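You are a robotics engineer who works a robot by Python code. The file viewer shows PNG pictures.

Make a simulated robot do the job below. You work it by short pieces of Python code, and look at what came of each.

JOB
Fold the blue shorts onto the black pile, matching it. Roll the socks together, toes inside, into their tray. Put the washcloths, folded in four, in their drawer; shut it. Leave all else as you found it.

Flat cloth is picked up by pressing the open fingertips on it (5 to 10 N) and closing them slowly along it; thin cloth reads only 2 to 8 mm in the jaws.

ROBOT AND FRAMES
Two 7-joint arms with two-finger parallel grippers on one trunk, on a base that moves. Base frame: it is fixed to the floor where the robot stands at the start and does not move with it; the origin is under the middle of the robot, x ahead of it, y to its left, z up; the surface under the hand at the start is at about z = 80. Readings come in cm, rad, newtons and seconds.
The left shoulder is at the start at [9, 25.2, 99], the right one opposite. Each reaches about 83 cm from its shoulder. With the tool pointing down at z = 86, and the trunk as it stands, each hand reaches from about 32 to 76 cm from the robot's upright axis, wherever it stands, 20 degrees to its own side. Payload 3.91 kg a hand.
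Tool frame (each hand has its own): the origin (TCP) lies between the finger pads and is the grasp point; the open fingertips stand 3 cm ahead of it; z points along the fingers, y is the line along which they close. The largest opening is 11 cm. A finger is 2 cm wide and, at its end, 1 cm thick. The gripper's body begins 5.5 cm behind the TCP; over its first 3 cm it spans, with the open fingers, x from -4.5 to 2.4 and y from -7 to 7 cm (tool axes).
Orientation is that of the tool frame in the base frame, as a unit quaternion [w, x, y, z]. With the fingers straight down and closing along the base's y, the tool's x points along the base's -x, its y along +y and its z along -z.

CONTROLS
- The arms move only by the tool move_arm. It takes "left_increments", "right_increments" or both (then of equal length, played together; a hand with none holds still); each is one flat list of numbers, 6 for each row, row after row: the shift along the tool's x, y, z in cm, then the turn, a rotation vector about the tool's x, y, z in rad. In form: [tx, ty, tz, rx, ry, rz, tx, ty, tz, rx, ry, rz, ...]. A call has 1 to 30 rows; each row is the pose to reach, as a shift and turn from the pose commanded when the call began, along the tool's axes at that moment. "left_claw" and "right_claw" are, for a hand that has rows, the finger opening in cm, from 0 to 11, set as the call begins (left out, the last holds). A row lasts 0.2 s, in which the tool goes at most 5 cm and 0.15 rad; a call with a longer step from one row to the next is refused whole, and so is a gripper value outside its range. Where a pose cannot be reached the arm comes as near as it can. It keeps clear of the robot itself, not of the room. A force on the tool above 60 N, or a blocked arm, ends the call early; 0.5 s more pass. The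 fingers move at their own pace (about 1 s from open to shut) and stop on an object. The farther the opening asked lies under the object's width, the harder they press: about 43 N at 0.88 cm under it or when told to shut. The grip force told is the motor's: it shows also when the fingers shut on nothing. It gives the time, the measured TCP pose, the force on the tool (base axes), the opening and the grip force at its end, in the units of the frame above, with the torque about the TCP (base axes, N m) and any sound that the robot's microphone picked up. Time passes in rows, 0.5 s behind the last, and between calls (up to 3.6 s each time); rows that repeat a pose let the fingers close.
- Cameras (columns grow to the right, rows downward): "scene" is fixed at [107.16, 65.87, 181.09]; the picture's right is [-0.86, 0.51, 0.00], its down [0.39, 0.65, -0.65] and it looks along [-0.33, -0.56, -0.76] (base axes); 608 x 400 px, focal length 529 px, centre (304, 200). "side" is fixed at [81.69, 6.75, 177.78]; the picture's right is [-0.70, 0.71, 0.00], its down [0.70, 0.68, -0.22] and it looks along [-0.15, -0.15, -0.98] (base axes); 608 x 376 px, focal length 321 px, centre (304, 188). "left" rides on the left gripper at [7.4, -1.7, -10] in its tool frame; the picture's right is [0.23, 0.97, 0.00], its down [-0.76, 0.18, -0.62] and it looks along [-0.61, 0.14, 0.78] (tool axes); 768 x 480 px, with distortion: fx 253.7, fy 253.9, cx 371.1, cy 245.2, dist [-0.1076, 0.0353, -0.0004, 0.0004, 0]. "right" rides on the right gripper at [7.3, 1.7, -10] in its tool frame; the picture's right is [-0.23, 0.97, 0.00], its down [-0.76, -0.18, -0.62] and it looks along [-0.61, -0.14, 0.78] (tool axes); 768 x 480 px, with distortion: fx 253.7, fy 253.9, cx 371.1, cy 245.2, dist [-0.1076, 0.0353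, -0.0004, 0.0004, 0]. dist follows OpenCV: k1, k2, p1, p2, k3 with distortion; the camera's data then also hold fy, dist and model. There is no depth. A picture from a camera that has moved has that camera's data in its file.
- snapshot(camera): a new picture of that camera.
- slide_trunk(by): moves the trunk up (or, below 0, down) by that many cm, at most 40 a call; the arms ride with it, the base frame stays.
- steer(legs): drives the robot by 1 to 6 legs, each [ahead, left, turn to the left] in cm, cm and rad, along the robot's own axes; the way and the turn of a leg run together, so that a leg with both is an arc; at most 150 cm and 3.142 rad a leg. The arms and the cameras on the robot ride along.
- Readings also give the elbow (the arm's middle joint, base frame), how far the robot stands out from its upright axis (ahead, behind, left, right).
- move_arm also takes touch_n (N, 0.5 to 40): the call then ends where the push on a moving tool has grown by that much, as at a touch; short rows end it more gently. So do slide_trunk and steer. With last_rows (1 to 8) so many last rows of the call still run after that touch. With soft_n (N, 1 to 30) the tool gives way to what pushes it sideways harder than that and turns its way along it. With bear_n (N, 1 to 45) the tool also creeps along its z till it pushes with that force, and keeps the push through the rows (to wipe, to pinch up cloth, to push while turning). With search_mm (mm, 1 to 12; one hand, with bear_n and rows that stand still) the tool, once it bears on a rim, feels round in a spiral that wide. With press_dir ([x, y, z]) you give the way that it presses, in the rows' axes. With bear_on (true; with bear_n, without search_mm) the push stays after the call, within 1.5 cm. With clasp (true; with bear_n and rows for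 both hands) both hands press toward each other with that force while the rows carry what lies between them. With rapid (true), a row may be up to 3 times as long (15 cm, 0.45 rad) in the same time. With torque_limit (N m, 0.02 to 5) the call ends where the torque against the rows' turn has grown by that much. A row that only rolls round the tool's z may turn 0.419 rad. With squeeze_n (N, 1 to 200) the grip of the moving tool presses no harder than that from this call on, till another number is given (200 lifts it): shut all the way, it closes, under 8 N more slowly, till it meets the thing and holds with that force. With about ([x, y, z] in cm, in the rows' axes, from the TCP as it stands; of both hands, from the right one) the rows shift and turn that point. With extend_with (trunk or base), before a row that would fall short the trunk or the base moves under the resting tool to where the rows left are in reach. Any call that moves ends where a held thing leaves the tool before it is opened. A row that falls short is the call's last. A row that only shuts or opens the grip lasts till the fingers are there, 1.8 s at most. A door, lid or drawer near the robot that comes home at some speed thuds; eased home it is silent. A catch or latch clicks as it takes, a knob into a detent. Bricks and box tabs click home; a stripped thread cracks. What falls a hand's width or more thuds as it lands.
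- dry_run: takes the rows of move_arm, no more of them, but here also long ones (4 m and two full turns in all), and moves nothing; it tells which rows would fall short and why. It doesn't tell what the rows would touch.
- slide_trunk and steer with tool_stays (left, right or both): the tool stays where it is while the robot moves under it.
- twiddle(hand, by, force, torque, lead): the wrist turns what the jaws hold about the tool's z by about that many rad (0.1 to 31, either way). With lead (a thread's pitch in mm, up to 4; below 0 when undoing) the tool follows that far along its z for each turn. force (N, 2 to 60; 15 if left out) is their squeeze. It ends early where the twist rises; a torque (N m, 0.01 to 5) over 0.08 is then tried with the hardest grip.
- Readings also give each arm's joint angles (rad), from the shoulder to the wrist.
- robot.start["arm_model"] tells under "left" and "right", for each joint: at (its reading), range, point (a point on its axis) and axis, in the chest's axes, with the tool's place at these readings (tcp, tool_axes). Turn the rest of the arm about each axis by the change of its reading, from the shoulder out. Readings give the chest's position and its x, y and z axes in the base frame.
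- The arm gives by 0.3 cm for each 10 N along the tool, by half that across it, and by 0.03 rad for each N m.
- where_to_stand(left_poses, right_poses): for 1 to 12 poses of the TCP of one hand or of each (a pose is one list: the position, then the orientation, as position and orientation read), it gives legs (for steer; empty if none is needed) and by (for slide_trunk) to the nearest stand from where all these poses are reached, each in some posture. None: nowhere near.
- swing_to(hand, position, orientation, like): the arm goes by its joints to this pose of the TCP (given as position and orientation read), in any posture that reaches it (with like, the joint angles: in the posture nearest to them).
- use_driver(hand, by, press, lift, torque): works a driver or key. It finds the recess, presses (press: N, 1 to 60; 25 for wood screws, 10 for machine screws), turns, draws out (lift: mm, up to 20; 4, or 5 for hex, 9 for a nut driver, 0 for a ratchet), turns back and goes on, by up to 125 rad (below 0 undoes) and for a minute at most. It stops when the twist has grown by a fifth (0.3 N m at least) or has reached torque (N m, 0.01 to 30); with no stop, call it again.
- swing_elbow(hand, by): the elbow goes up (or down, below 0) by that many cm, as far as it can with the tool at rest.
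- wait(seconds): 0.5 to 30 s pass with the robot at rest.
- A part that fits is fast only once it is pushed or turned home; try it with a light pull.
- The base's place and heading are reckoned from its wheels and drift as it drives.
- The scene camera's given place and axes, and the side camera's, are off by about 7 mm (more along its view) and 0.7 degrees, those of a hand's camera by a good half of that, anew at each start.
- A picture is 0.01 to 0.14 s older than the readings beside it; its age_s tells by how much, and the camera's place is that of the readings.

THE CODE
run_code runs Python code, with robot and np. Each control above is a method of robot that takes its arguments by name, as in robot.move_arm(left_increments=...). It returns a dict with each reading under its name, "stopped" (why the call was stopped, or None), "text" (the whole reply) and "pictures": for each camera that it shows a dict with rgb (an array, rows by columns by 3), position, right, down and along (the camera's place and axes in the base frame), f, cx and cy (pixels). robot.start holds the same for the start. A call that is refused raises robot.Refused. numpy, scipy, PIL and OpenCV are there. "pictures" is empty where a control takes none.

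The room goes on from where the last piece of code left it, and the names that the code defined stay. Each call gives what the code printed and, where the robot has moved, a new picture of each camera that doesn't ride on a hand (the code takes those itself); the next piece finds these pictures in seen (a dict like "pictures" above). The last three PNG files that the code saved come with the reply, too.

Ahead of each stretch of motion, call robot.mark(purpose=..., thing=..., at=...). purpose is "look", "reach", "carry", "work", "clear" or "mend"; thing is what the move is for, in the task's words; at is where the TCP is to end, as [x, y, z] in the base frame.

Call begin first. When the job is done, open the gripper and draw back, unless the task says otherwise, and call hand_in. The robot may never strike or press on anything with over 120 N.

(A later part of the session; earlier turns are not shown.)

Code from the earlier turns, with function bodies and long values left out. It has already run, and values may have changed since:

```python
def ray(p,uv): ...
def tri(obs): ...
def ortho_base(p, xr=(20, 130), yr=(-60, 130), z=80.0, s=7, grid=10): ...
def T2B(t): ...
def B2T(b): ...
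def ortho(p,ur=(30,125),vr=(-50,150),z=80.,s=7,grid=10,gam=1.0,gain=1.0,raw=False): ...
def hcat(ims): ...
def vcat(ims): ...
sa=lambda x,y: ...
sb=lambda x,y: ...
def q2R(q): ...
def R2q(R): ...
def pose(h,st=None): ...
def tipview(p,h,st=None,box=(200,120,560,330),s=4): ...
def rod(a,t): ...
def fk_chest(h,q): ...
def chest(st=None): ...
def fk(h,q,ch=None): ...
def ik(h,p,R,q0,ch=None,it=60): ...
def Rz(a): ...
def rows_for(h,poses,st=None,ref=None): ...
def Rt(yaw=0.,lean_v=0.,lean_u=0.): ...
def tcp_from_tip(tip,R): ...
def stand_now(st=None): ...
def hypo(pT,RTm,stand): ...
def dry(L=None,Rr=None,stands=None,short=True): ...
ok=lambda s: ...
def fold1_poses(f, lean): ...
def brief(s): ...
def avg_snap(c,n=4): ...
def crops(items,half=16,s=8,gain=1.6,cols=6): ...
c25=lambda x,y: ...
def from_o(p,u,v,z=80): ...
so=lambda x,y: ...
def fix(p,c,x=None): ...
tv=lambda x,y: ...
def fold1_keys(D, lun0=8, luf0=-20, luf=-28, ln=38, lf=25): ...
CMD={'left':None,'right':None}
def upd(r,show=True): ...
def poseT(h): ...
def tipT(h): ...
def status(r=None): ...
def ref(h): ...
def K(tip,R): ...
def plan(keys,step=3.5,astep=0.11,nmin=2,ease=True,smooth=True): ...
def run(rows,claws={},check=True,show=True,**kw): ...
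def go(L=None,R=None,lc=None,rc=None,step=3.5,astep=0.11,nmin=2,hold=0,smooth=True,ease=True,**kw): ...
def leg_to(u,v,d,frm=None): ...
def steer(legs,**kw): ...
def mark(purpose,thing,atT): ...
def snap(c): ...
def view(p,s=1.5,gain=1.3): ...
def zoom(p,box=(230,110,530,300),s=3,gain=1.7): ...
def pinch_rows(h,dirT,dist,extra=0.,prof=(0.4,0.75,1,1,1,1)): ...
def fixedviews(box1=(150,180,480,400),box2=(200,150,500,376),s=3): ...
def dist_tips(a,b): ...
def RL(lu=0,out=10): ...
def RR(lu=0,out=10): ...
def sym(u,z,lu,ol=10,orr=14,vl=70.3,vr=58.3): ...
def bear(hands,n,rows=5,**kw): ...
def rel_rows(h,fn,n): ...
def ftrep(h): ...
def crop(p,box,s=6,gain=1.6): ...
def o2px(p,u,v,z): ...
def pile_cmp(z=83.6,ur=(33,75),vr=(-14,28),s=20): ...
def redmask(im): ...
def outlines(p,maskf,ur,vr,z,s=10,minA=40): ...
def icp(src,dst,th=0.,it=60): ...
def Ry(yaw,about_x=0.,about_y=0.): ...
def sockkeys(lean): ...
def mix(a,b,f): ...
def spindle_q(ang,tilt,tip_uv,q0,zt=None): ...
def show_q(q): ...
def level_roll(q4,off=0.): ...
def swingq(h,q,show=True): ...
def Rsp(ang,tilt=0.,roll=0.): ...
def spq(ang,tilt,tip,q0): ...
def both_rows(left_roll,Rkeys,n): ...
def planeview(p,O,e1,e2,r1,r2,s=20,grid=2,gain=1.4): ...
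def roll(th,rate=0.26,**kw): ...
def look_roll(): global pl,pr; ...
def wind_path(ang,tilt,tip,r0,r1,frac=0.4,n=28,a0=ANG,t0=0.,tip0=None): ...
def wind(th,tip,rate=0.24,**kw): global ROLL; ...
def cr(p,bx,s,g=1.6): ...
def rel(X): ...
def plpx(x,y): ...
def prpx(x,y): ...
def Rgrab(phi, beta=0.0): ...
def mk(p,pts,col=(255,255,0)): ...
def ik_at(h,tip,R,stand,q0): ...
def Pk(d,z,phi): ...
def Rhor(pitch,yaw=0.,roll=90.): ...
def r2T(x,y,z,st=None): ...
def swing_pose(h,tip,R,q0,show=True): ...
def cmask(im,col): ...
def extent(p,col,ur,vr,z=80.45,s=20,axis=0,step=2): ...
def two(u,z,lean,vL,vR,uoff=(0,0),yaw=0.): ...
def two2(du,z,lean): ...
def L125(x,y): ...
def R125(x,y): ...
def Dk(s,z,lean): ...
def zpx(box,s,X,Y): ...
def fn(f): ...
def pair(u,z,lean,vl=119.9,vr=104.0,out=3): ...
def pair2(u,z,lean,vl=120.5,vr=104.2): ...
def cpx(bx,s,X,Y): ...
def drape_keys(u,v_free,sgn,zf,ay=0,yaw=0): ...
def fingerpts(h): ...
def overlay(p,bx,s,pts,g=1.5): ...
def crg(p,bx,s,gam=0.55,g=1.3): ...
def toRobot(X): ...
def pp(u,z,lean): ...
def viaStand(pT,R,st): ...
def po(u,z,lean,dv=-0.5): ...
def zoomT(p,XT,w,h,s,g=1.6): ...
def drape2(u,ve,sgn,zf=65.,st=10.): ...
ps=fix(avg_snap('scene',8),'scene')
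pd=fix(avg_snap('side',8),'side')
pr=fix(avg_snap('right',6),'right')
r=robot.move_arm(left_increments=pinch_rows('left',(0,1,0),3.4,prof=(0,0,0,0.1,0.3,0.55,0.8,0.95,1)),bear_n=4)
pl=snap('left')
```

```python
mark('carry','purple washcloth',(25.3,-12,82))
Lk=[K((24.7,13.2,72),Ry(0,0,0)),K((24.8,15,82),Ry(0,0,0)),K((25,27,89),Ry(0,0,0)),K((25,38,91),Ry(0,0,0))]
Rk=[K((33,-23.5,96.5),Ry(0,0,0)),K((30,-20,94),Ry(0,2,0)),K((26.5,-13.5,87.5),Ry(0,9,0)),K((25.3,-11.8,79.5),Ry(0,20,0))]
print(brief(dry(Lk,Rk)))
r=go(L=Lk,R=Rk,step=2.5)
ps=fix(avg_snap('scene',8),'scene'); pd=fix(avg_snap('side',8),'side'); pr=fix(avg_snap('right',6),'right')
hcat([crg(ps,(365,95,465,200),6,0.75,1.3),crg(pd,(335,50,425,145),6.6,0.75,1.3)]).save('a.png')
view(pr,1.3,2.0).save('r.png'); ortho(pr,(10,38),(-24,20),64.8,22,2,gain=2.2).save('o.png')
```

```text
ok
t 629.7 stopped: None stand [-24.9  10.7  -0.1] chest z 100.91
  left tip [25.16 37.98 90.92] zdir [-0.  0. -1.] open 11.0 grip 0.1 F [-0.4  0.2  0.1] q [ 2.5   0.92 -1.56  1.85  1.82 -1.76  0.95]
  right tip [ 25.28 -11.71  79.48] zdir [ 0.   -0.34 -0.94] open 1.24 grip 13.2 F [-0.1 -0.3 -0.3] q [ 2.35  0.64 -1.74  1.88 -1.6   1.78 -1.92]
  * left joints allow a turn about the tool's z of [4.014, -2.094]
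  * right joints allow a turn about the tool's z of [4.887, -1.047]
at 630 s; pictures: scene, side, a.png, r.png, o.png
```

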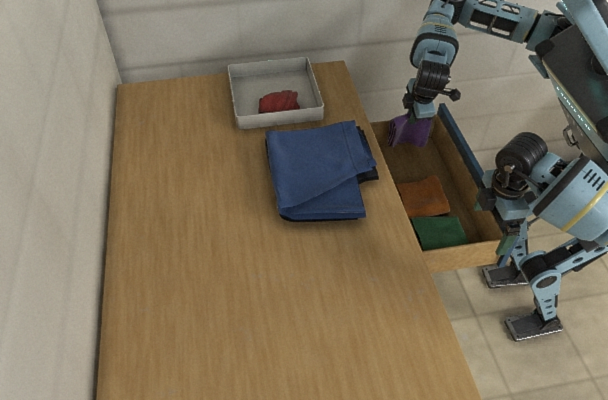

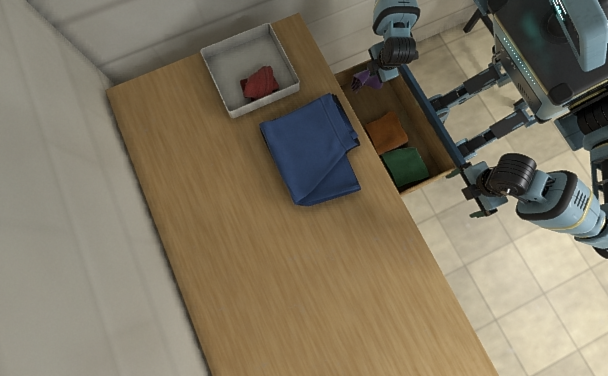

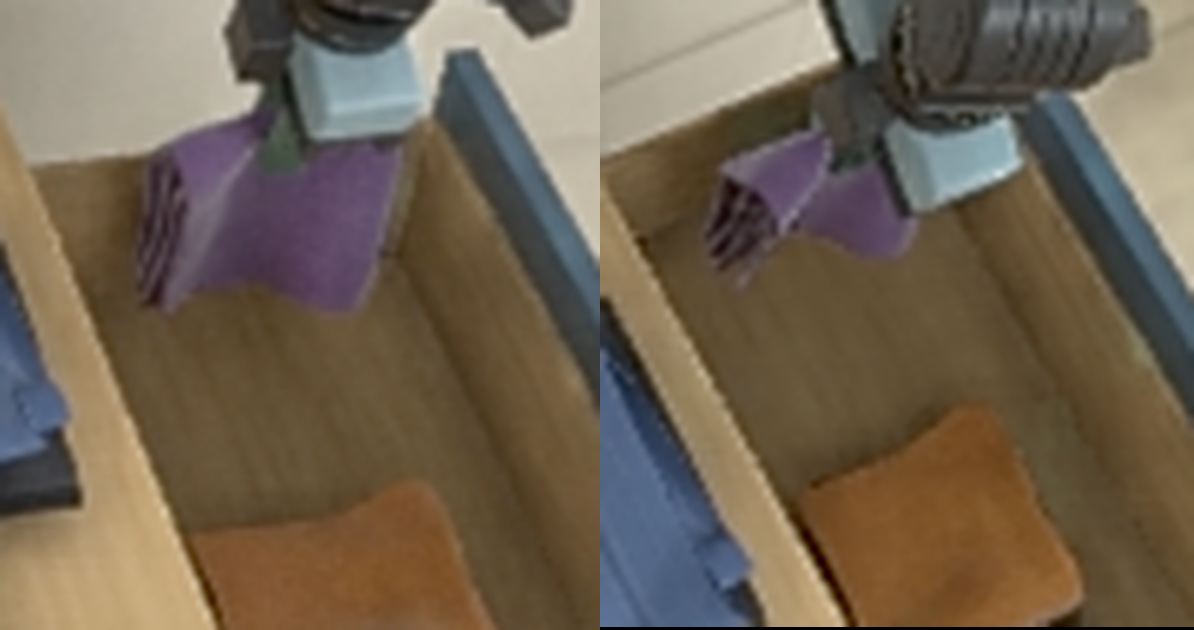

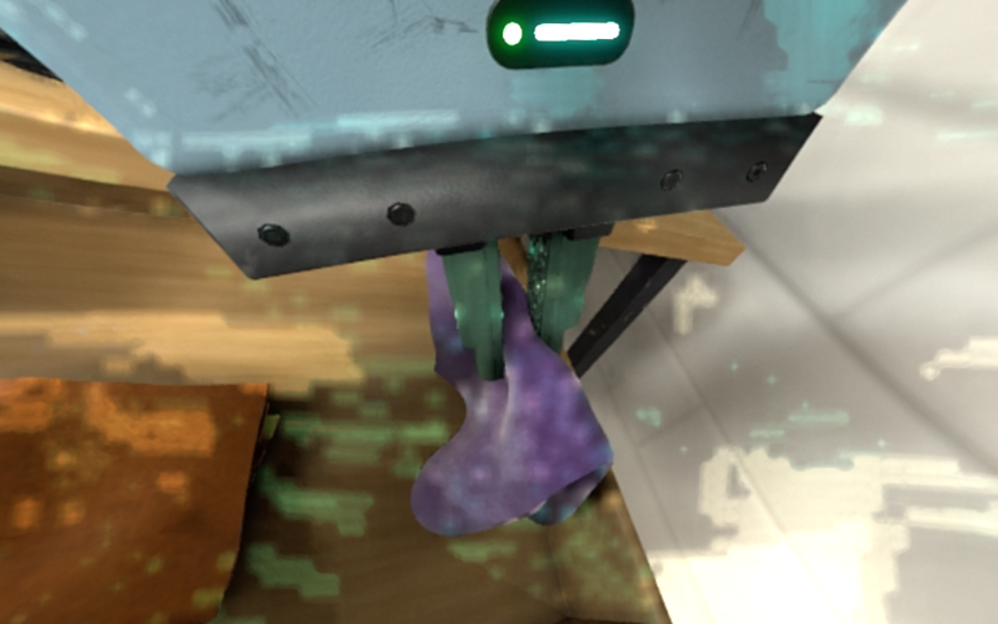

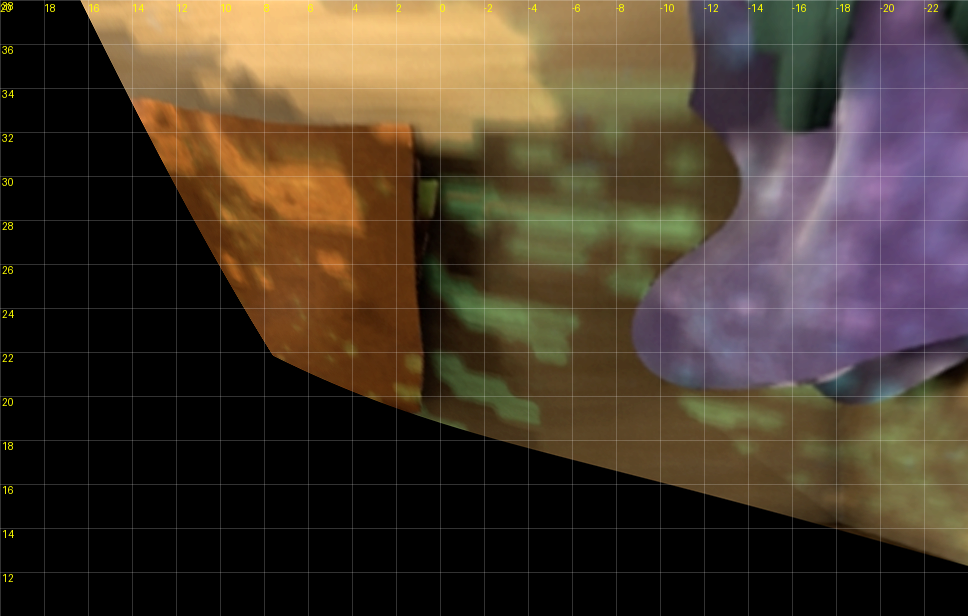

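```python
mark('carry','purple washcloth',(25.3,-1.5,69.7))
r=go(R=[K((25.3,-13.6,76.3),Ry(0,30,0)),K((25.3,-14.2,73.7),Ry(0,35,0)),K((25.3,-10.6,72.4),Ry(0,36,0)),K((25.3,-7.8,70.7),Ry(0,37,0)),K((25.3,-5.1,68.5),Ry(0,39,0)),K((25.3,-3.4,67.3),Ry(0,40,0))],step=1.4)
ps=fix(avg_snap('scene',8),'scene'); pd=fix(avg_snap('side',8),'side'); pr=fix(avg_snap('right',6),'right')
hcat([crg(ps,(365,115,465,220),6,0.75,1.3),crg(pd,(335,60,425,155),6.6,0.75,1.3)]).save('a.png')
hcat([zoom(pr,(260,30,500,260),2.6,2.2),ortho(pr,(14,36),(-19,7),66.5,26,2,gain=2.2)]).save('r.png')
```

```text
t 633.5 stopped: None stand [-24.9  10.7  -0.1] chest z 100.87
  left tip [25.15 37.97 90.97] zdir [-0.  0. -1.] open 11.0 grip 0.0 F [-0.2  0.5  0.3] q [ 2.5   0.92 -1.56  1.85  1.82 -1.77  0.95]
  right tip [25.25 -3.33 67.29] zdir [-0.   -0.64 -0.77] open 1.16 grip 13.6 F [-0.1 -0.8 -0.3] q [ 2.19  0.12 -2.04  1.51 -1.67  1.78 -1.74]
  * right joints allow a turn about the tool's z of [4.712, -1.222]
at 634 s; pictures: scene, side, a.png, r.png
```

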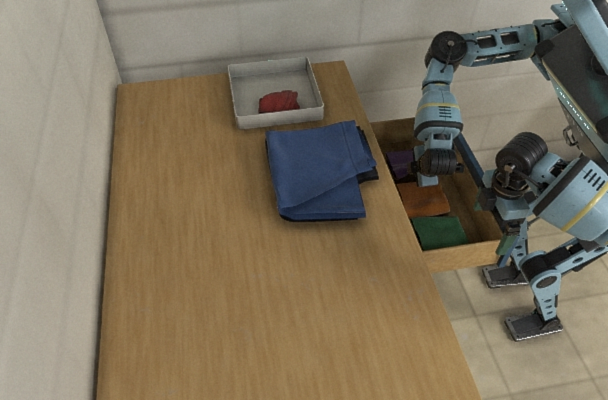

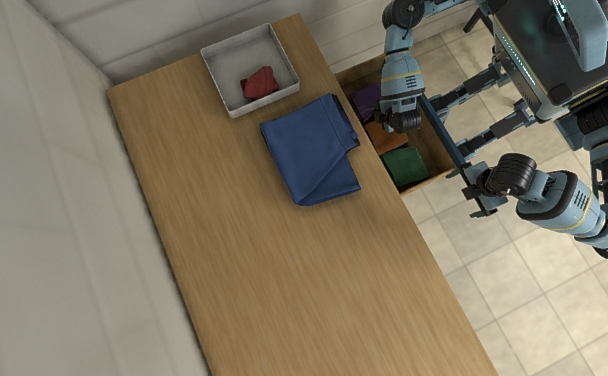

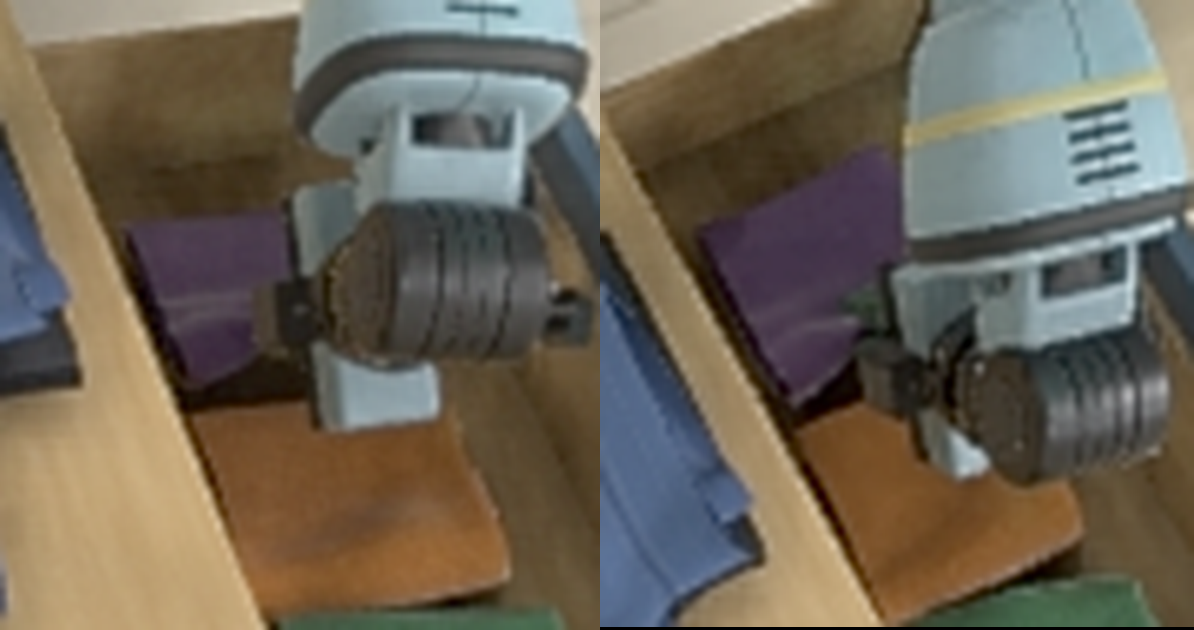

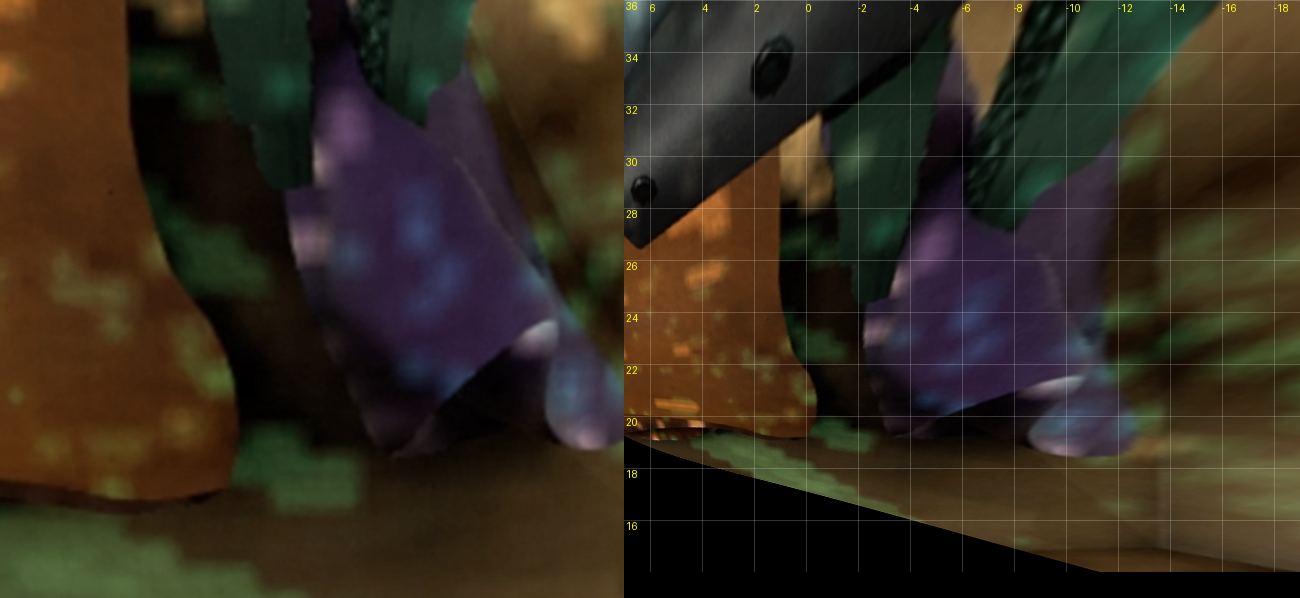

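```python
mark('clear','purple washcloth',(25.5,0,85))
r=go(R=[K((25.3,-3.1,67.6),Ry(0,40,0))],rc=3.0,nmin=4,squeeze_n=200,show=False)
r=go(R=[K((25.3,-1.1,70.0),Ry(0,40,0)),K((25.3,1.2,73.2),Ry(0,35,0)),K((25.0,0.5,78.5),Ry(0,18,0)),K((24.0,-2,81.5),Ry(0,5,0))],step=1.8)
ps=fix(avg_snap('scene',12),'scene'); pd=fix(avg_snap('side',12),'side'); pr=fix(avg_snap('right',8),'right'); pl=fix(avg_snap('left',8),'left')
hcat([crg(ps,(365,125,480,255),5.2,0.75,1.3),crg(pd,(335,70,440,190),5.6,0.75,1.3)]).save('a.png')
view(pr,1.3,2.0).save('r.png'); ortho(pr,(12,38),(-20,24),66.5,26,2,gain=2.2).save('o.png')
```

```text
t 637.3 stopped: None stand [-24.9  10.7  -0.1] chest z 100.98
  left tip [25.14 37.96 90.98] zdir [-0.  0. -1.] open 11.0 grip 0.0 F [-0.4  0.2  0.1] q [ 2.5   0.92 -1.56  1.85  1.82 -1.76  0.95]
  right tip [24.02 -1.97 81.53] zdir [-0.   -0.09 -1.  ] open 2.96 grip 0.0 F [ 0.4 -0.2  0.4] q [ 2.41  0.54 -1.72  1.88 -1.43  1.56 -1.83]
  * right joints allow a turn about the tool's z of [5.061, -1.047]
at 637 s; pictures: scene, side, a.png, r.png, o.png
```

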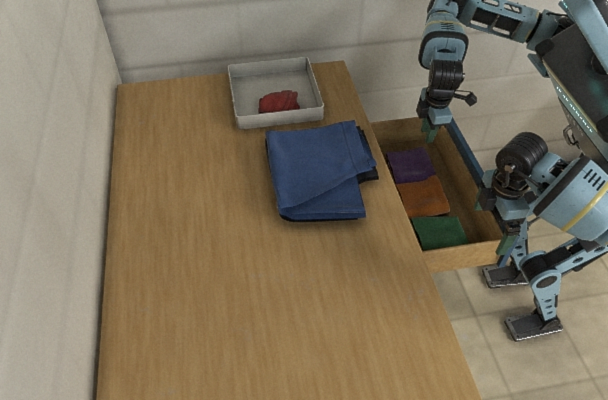

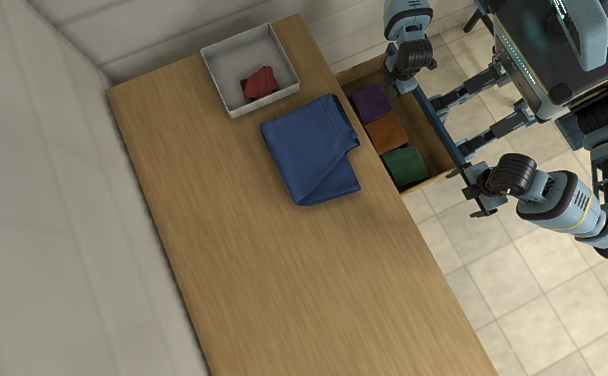

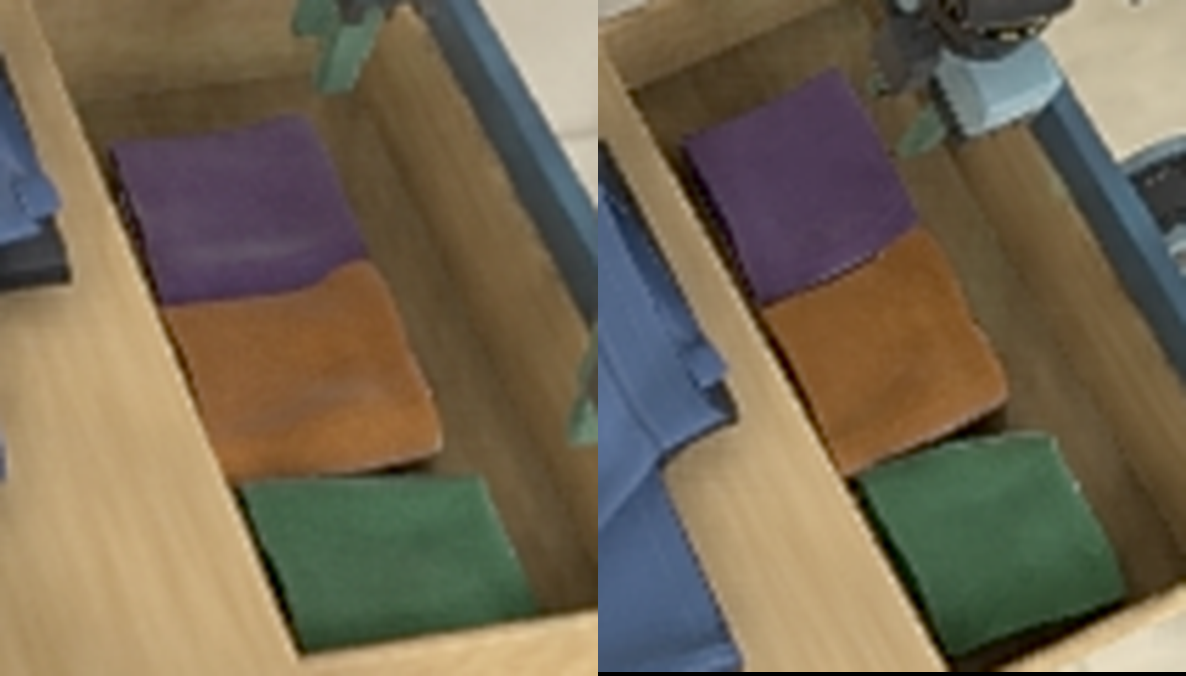

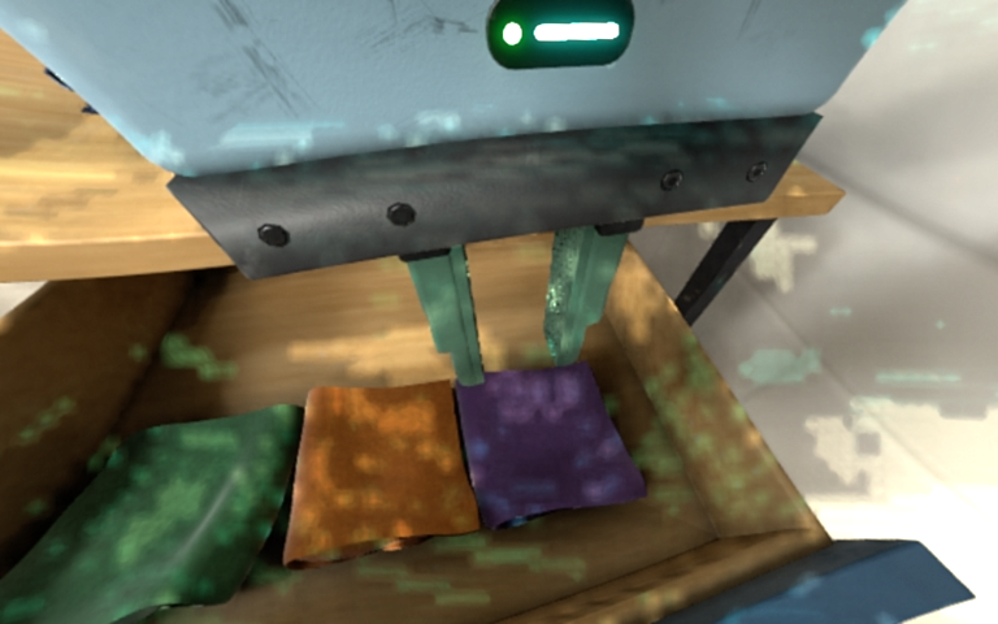

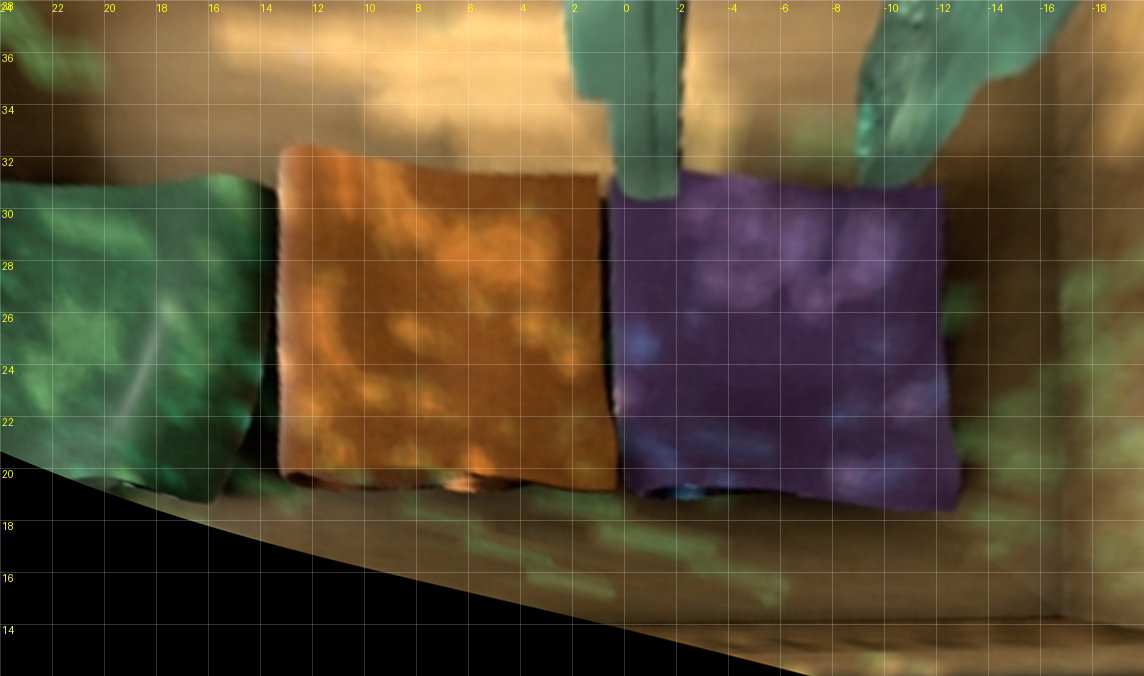

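```python
for nm,a_,b_ in [('or near free',(364,262),(320,230)),('pu near free',(303,115),(238,68)),('pu far free',(113,148),(88,140)),('gr near fold',(482,478),(456,437))]:
    X,res=tri([(ps,cpx((365,125),5.2,*a_)),(pd,cpx((335,70),5.6,*b_))]); print(nm,B2T(X).round(2),res)
view(pl,1.3,2.0).save('l.png')
zoomT(pl,(22,8,66),240,200,4.5,2.2)[0].save('z.png')
```

```text
or near free [19.96  0.5  67.87] [array([-0.3,  0.1]), array([ 0.3, -0.1])]
pu near free [ 18.6  -12.83  66.59] [array([-0.2,  0.1]), array([ 0.1, -0.1])]
pu far free [ 30.34 -12.6   66.25] [array([ 0.1, -0. ]), array([-0.1,  0. ])]
gr near fold [19.62 17.09 68.68] [array([ 0.1, -0. ]), array([-0.1,  0. ])]
at 637 s; pictures: l.png, z.png
```

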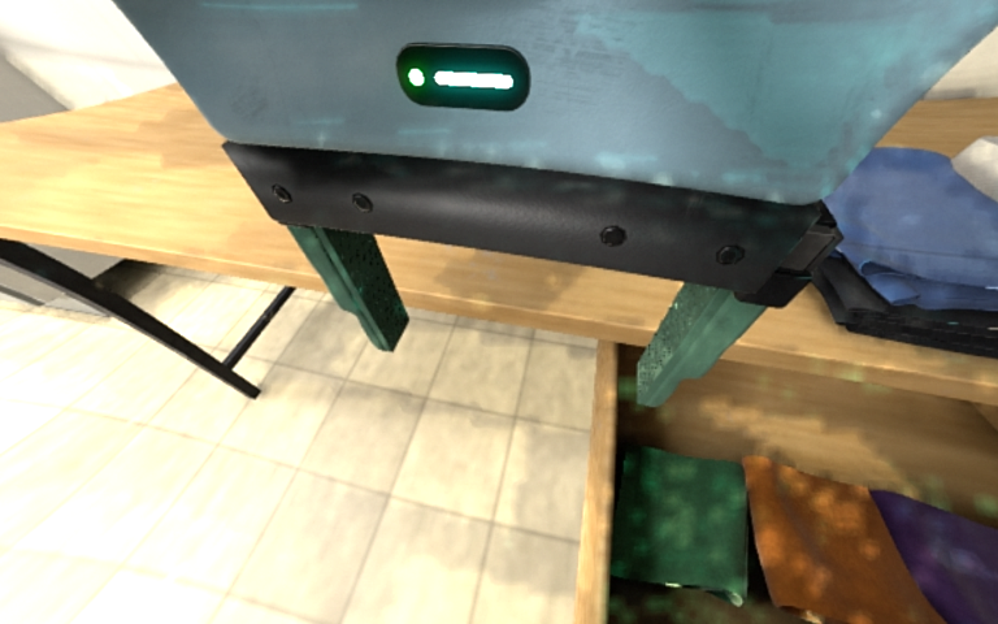

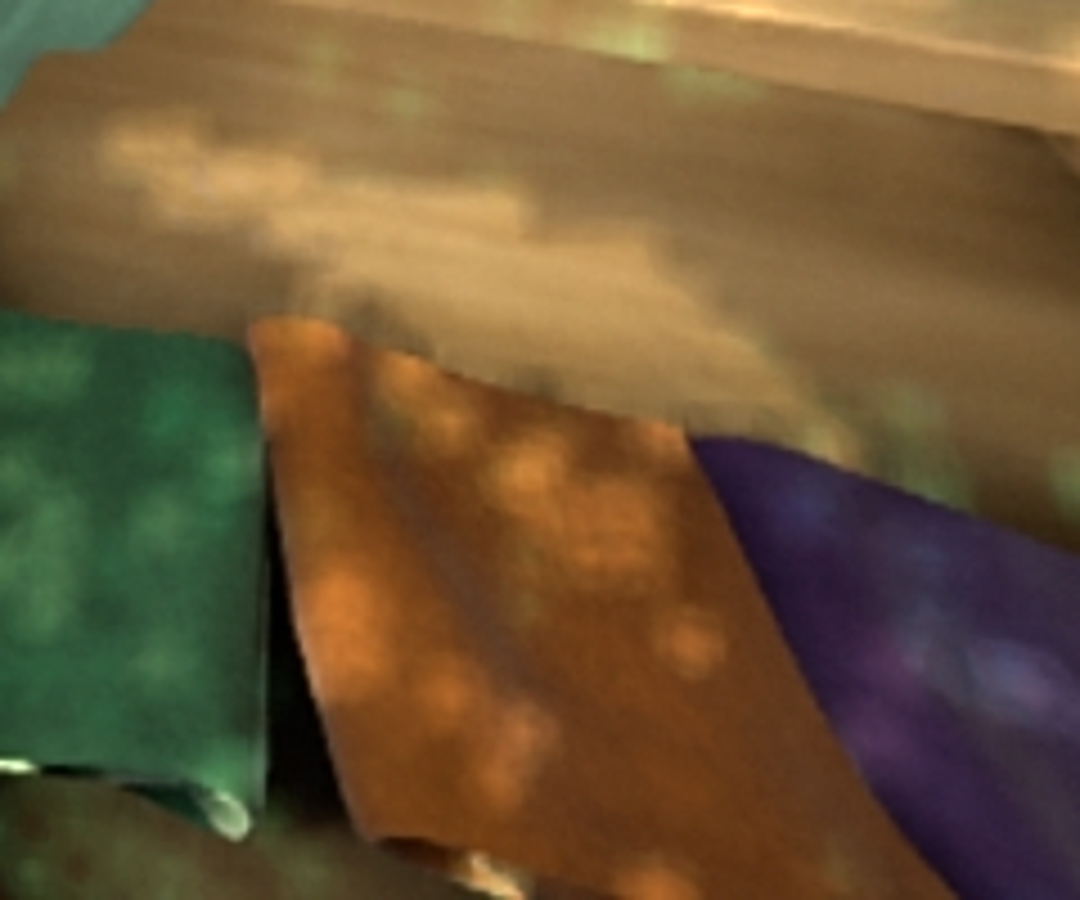

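```python
def KP(u,lean,v=5.0,z=73.0):
    R=Ry(0,0,lean); return K(np.array([u,v,z])+R[:,0]*1.0,R)   # the fingertips' far edge at (u,v,z)
app=[K((19,0,82),Ry(0,2,0)),K((11,3.5,80.5),Ry(0,0,1)),KP(9.4,2,z=77.5),KP(9.4,3)]
push=[KP(11,3),KP(18,13),KP(25,25),KP(32,36),KP(39.5,42)]
print(brief(dry(None,app+push)))
mark('reach','washcloth drawer',KP(10.7,3)[0])
r=go(R=app,step=2.2)
r=go(R=[KP(12,3)],step=0.5,touch_n=4)
_p,_R=poseT('right'); uc0=(tipT('right')-_R[:,0])[0]; print('contact u',uc0)
```

```text
ok
t 640.3 stopped: None stand [-24.9  10.7  -0.1] chest z 100.83
  left tip [25.15 37.97 90.94] zdir [-0.01  0.   -1.  ] open 11.0 grip 0.1 F [-0.4  0.5  0.1] q [ 2.5   0.92 -1.56  1.85  1.82 -1.77  0.95]
  right tip [ 8.39  5.12 72.89] zdir [ 0.05 -0.   -1.  ] open 2.96 grip 0.0 F [ 0.4 -0.1  0.2] q [ 2.31  0.36 -1.84  2.33 -1.7   1.35 -1.17]
  * right joints allow a turn about the tool's z of [4.189, -1.745]
t 641.9 stopped: stopped in row 5 (right hand): the force on the tool changed by as much as was asked; the commanded pose now lies on the row's line, as far along as the tool got stand [-24.9  10.7  -0.1] chest z 100.83
  left tip [25.14 37.97 90.98] zdir [-0.01  0.   -1.  ] open 11.0 grip 0.0 F [-0.3  0.3  0.3] q [ 2.5   0.92 -1.56  1.85  1.82 -1.77  0.95]
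  right tip [ 9.46  5.12 72.92] zdir [ 0.05  0.   -1.  ] open 2.96 grip 0.2 F [-0.3 -0.1  0. ] q [ 2.31  0.37 -1.84  2.3  -1.7   1.35 -1.21]
  * right joints allow a turn about the tool's z of [4.189, -1.745]
  * stopped in row 5 (right hand) the force on the tool changed by as much as was asked; the commanded pose now lies on the row's line, as far along as the tool got
contact u 10.457814200857344
at 642 s; pictures: scene, side
```

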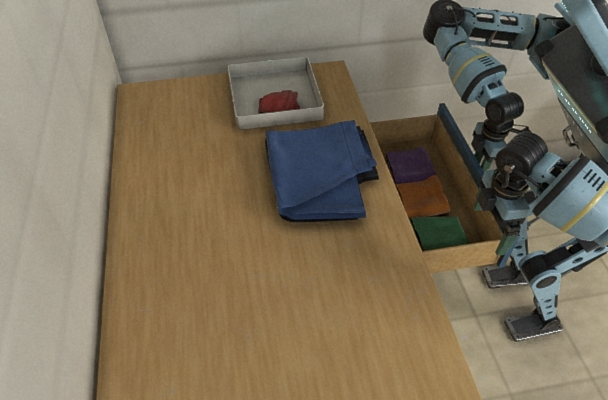

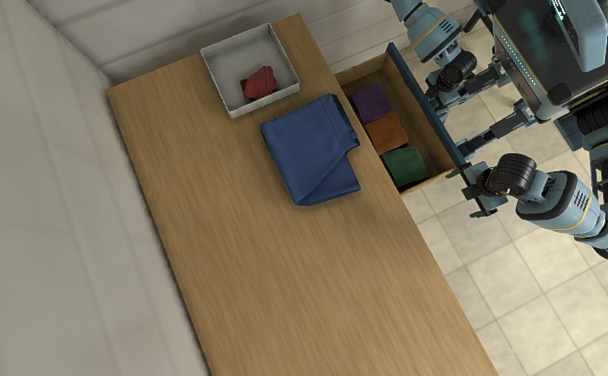

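```python
mark('work','washcloth drawer',KP(38.6,42)[0])
r=go(R=[KP(12,4),KP(18,13),KP(25,26),KP(31,37),KP(36.5,42)],step=1.6)
_p,_R=poseT('right'); print('edge u',(tipT('right')-_R[:,0]).round(2))
```

```text
t 645.8 stopped: None stand [-24.9  10.7  -0.1] chest z 100.88
  left tip [25.05 38.01 90.98] zdir [-0.01  0.   -1.  ] open 11.0 grip 0.1 F [-0.2  0.2  0.3] q [ 2.5   0.92 -1.56  1.85  1.82 -1.77  0.95]
  right tip [34.95  5.3  72.39] zdir [ 0.66  0.01 -0.75] open 2.99 grip 1.5 F [-15.3   5.4   0. ] q [ 2.3   0.33 -2.02  1.87 -2.38  1.21 -1.32]
  * right joints allow a turn about the tool's z of [4.887, -2.094]
edge u [35.7   5.31 73.05]
at 646 s; pictures: scene, side
```

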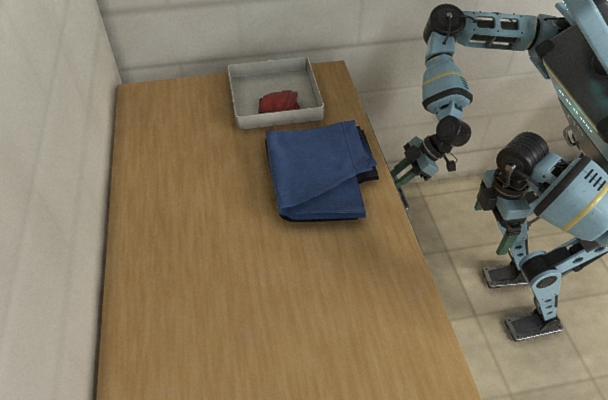

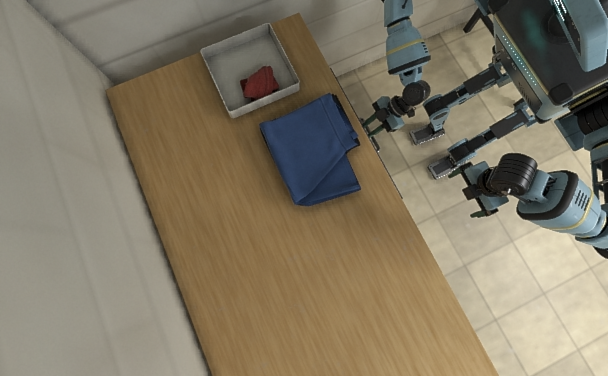

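```python
r=go(R=[KP(40.6,42)],step=0.3,touch_n=11)
_p,_R=poseT('right'); print('edge u',(tipT('right')-_R[:,0]).round(2)); print(r['text'][-600:])
pr=fix(avg_snap('right',4),'right'); pl=fix(avg_snap('left',4),'left'); view(pr,1.3,1.8).save('r.png'); view(pl,1.3,1.6).save('l.png')
```

```text
t 649.1 stopped: stopped in row 14 (right hand): the force on the tool changed by as much as was asked; the commanded pose now lies on the row's line, as far along as the tool got stand [-24.9  10.7  -0.2] chest z 100.87
  left tip [25.1  37.98 90.96] zdir [-0.01  0.   -1.  ] open 11.0 grip 0.0 F [-0.3  0.5  0.1] q [ 2.5   0.92 -1.56  1.85  1.82 -1.77  0.95]
  right tip [37.67  5.29 72.33] zdir [ 0.66  0.02 -0.75] open 2.96 grip 0.1 F [-2.8  0.5  1. ] q [ 2.29  0.32 -2.01  1.77 -2.35  1.15 -1.4 ]
  * right joints allow a turn about the tool's z of [5.061, -2.094]
  * heard thud
  * stopped in row 14 (right hand) the force on the tool changed by as much as was asked; the commanded pose now lies on the row's line, as far along as the tool got
edge u [38.43  5.3  72.98]
t_joint angles: [2.29, 0.323, -2.012, 1.773, -2.351, 1.148, -1.395]
right_elbow: [7.6, -26.7, 101.4]
right joints allow a turn about the tool's z of: [5.061, -2.094]
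trunk travel left (down, up): [-25.6, 25.8]
robot x, y, heading: [-19.73, 18.57, -0.354]
stands out: [63.0, 32.0, 57.0, 40.0]
chest position: [-12.9, 16.26, 100.87]
chest axes: [[0.7603, -0.2806, -0.5858], [0.3462, 0.9382, -0.0001], [0.5497, -0.2027, 0.8104]]
heard: thud
stopped in row 14 (right hand): the force on the tool changed by as much as was asked; the commanded pose now lies on the row's line, as far along as the tool got
at 649 s; pictures: scene, side, r.png, l.png
```

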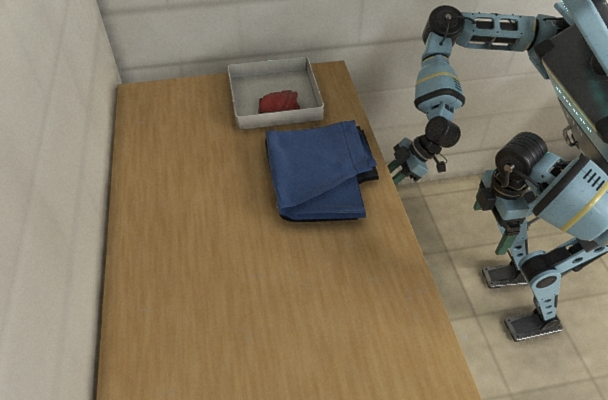

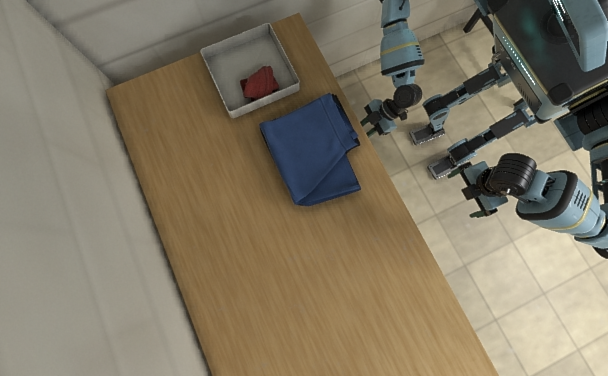

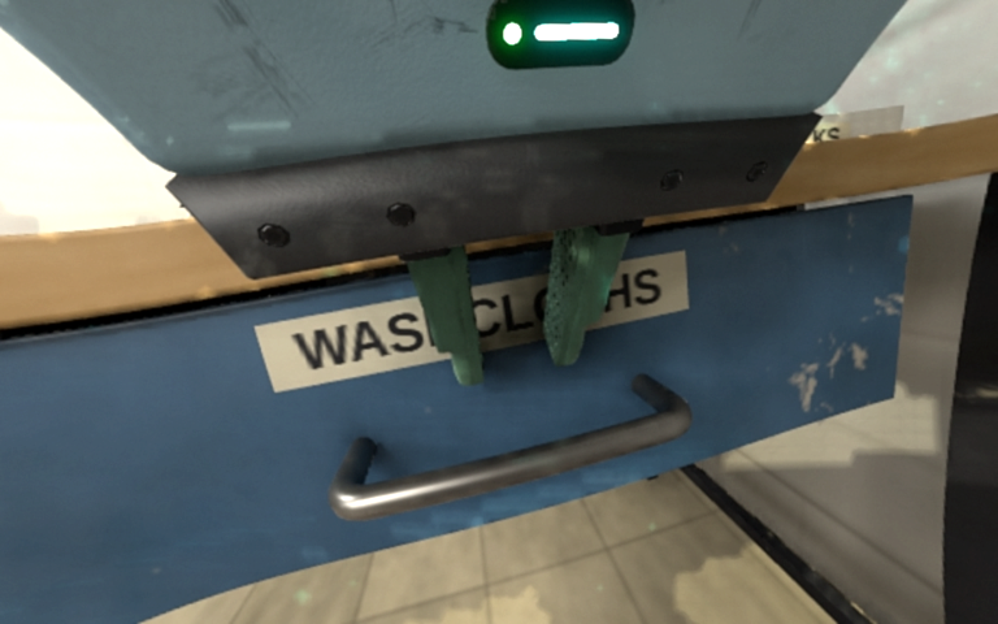

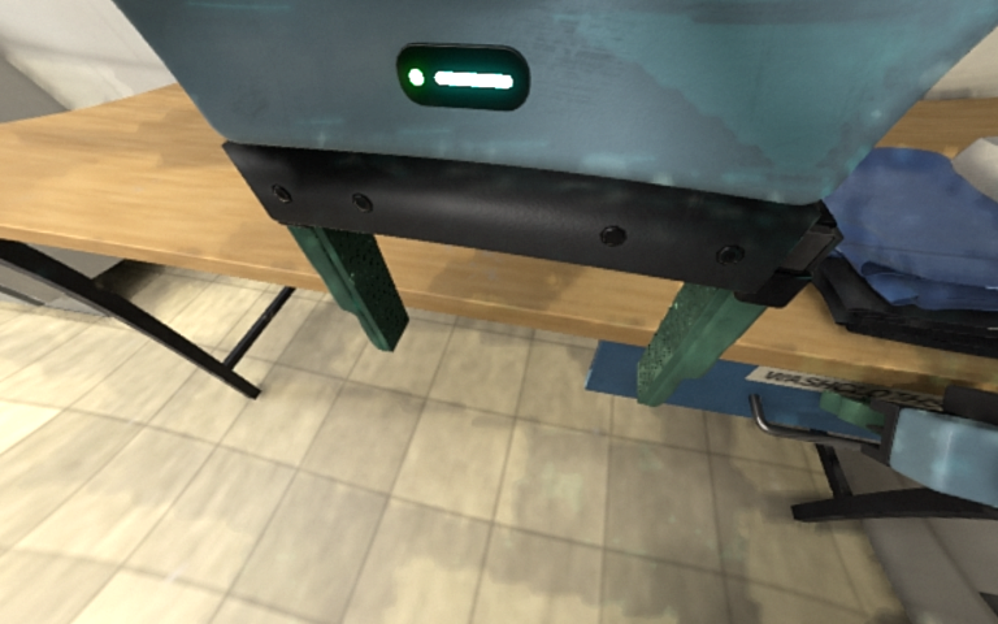

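```python
mark('clear','washcloth drawer',(22,-6,92))
r=go(R=[KP(34,42,z=75.5),K((26,0,83),Ry(0,0,25)),K((22,-8,90),Ry(0,0,8))],rc=8,step=2.8)
ps=fix(avg_snap('scene',12),'scene'); pd=fix(avg_snap('side',12),'side'); pr=fix(avg_snap('right',4),'right')
hcat([cr(ps,(215,45,400,235),3.3,1.4),cr(pd,(190,10,375,215),3.05,1.4)]).save('a.png'); view(pr,1.3,1.6).save('r.png')
```

```text
t 652.1 stopped: None stand [-24.9  10.7  -0.1] chest z 100.85
  left tip [25.11 37.98 90.94] zdir [-0.01  0.   -1.  ] open 11.0 grip 0.0 F [-0.4  0.3  0.1] q [ 2.5   0.92 -1.56  1.85  1.82 -1.77  0.95]
  right tip [22.   -7.91 89.92] zdir [ 0.14 -0.   -0.99] open 7.92 grip 0.0 F [0.7 0.1 0. ] q [ 2.66  0.8  -1.73  2.08 -1.34  1.52 -1.88]
  * right joints allow a turn about the tool's z of [4.887, -1.047]
at 652 s; pictures: scene, side, a.png, r.png
```

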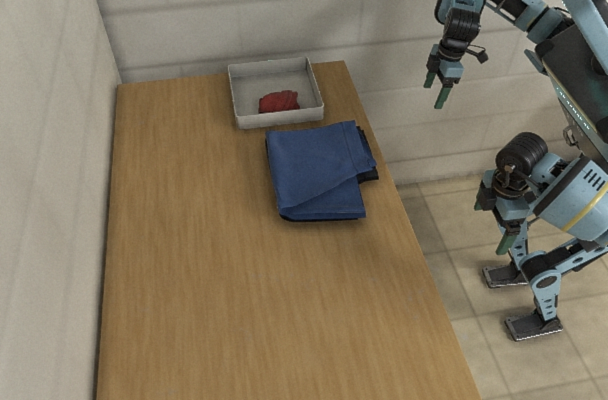

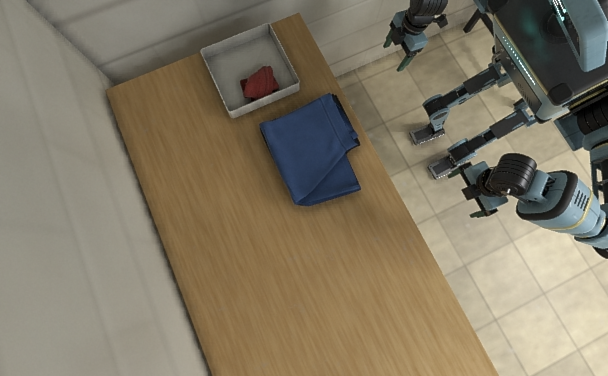

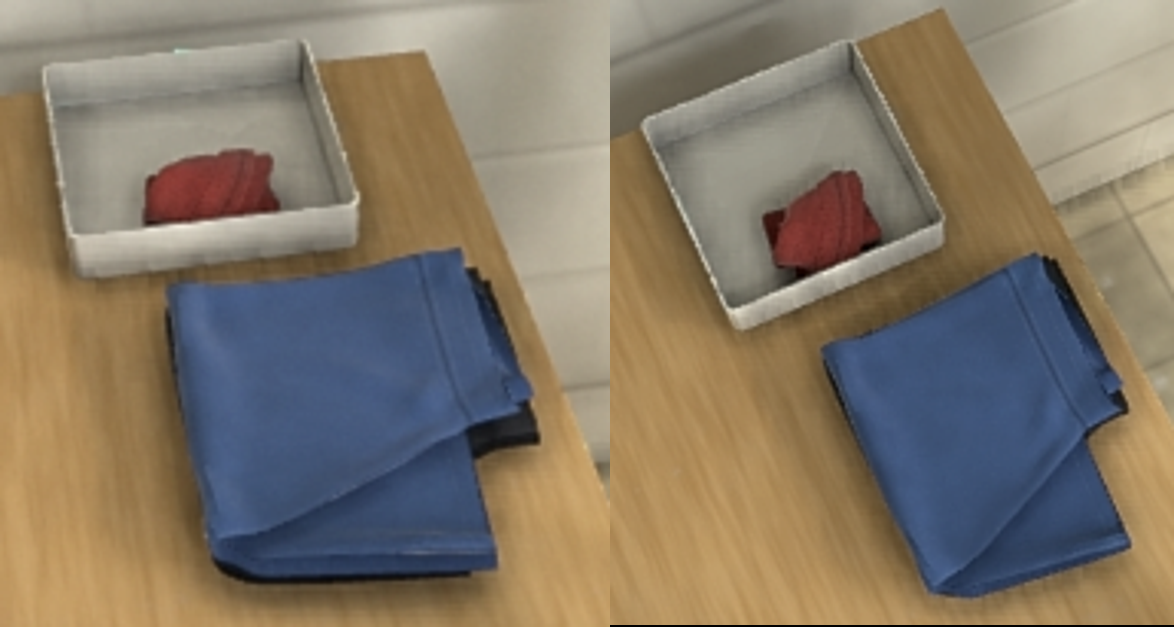

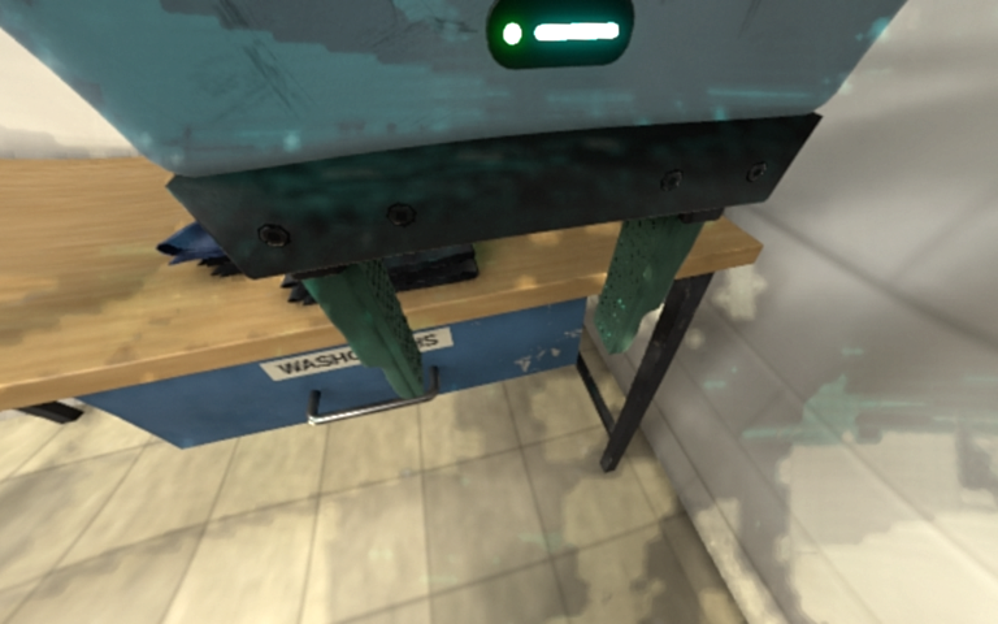

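Request:
hand_in()

```text
Handed in.
```

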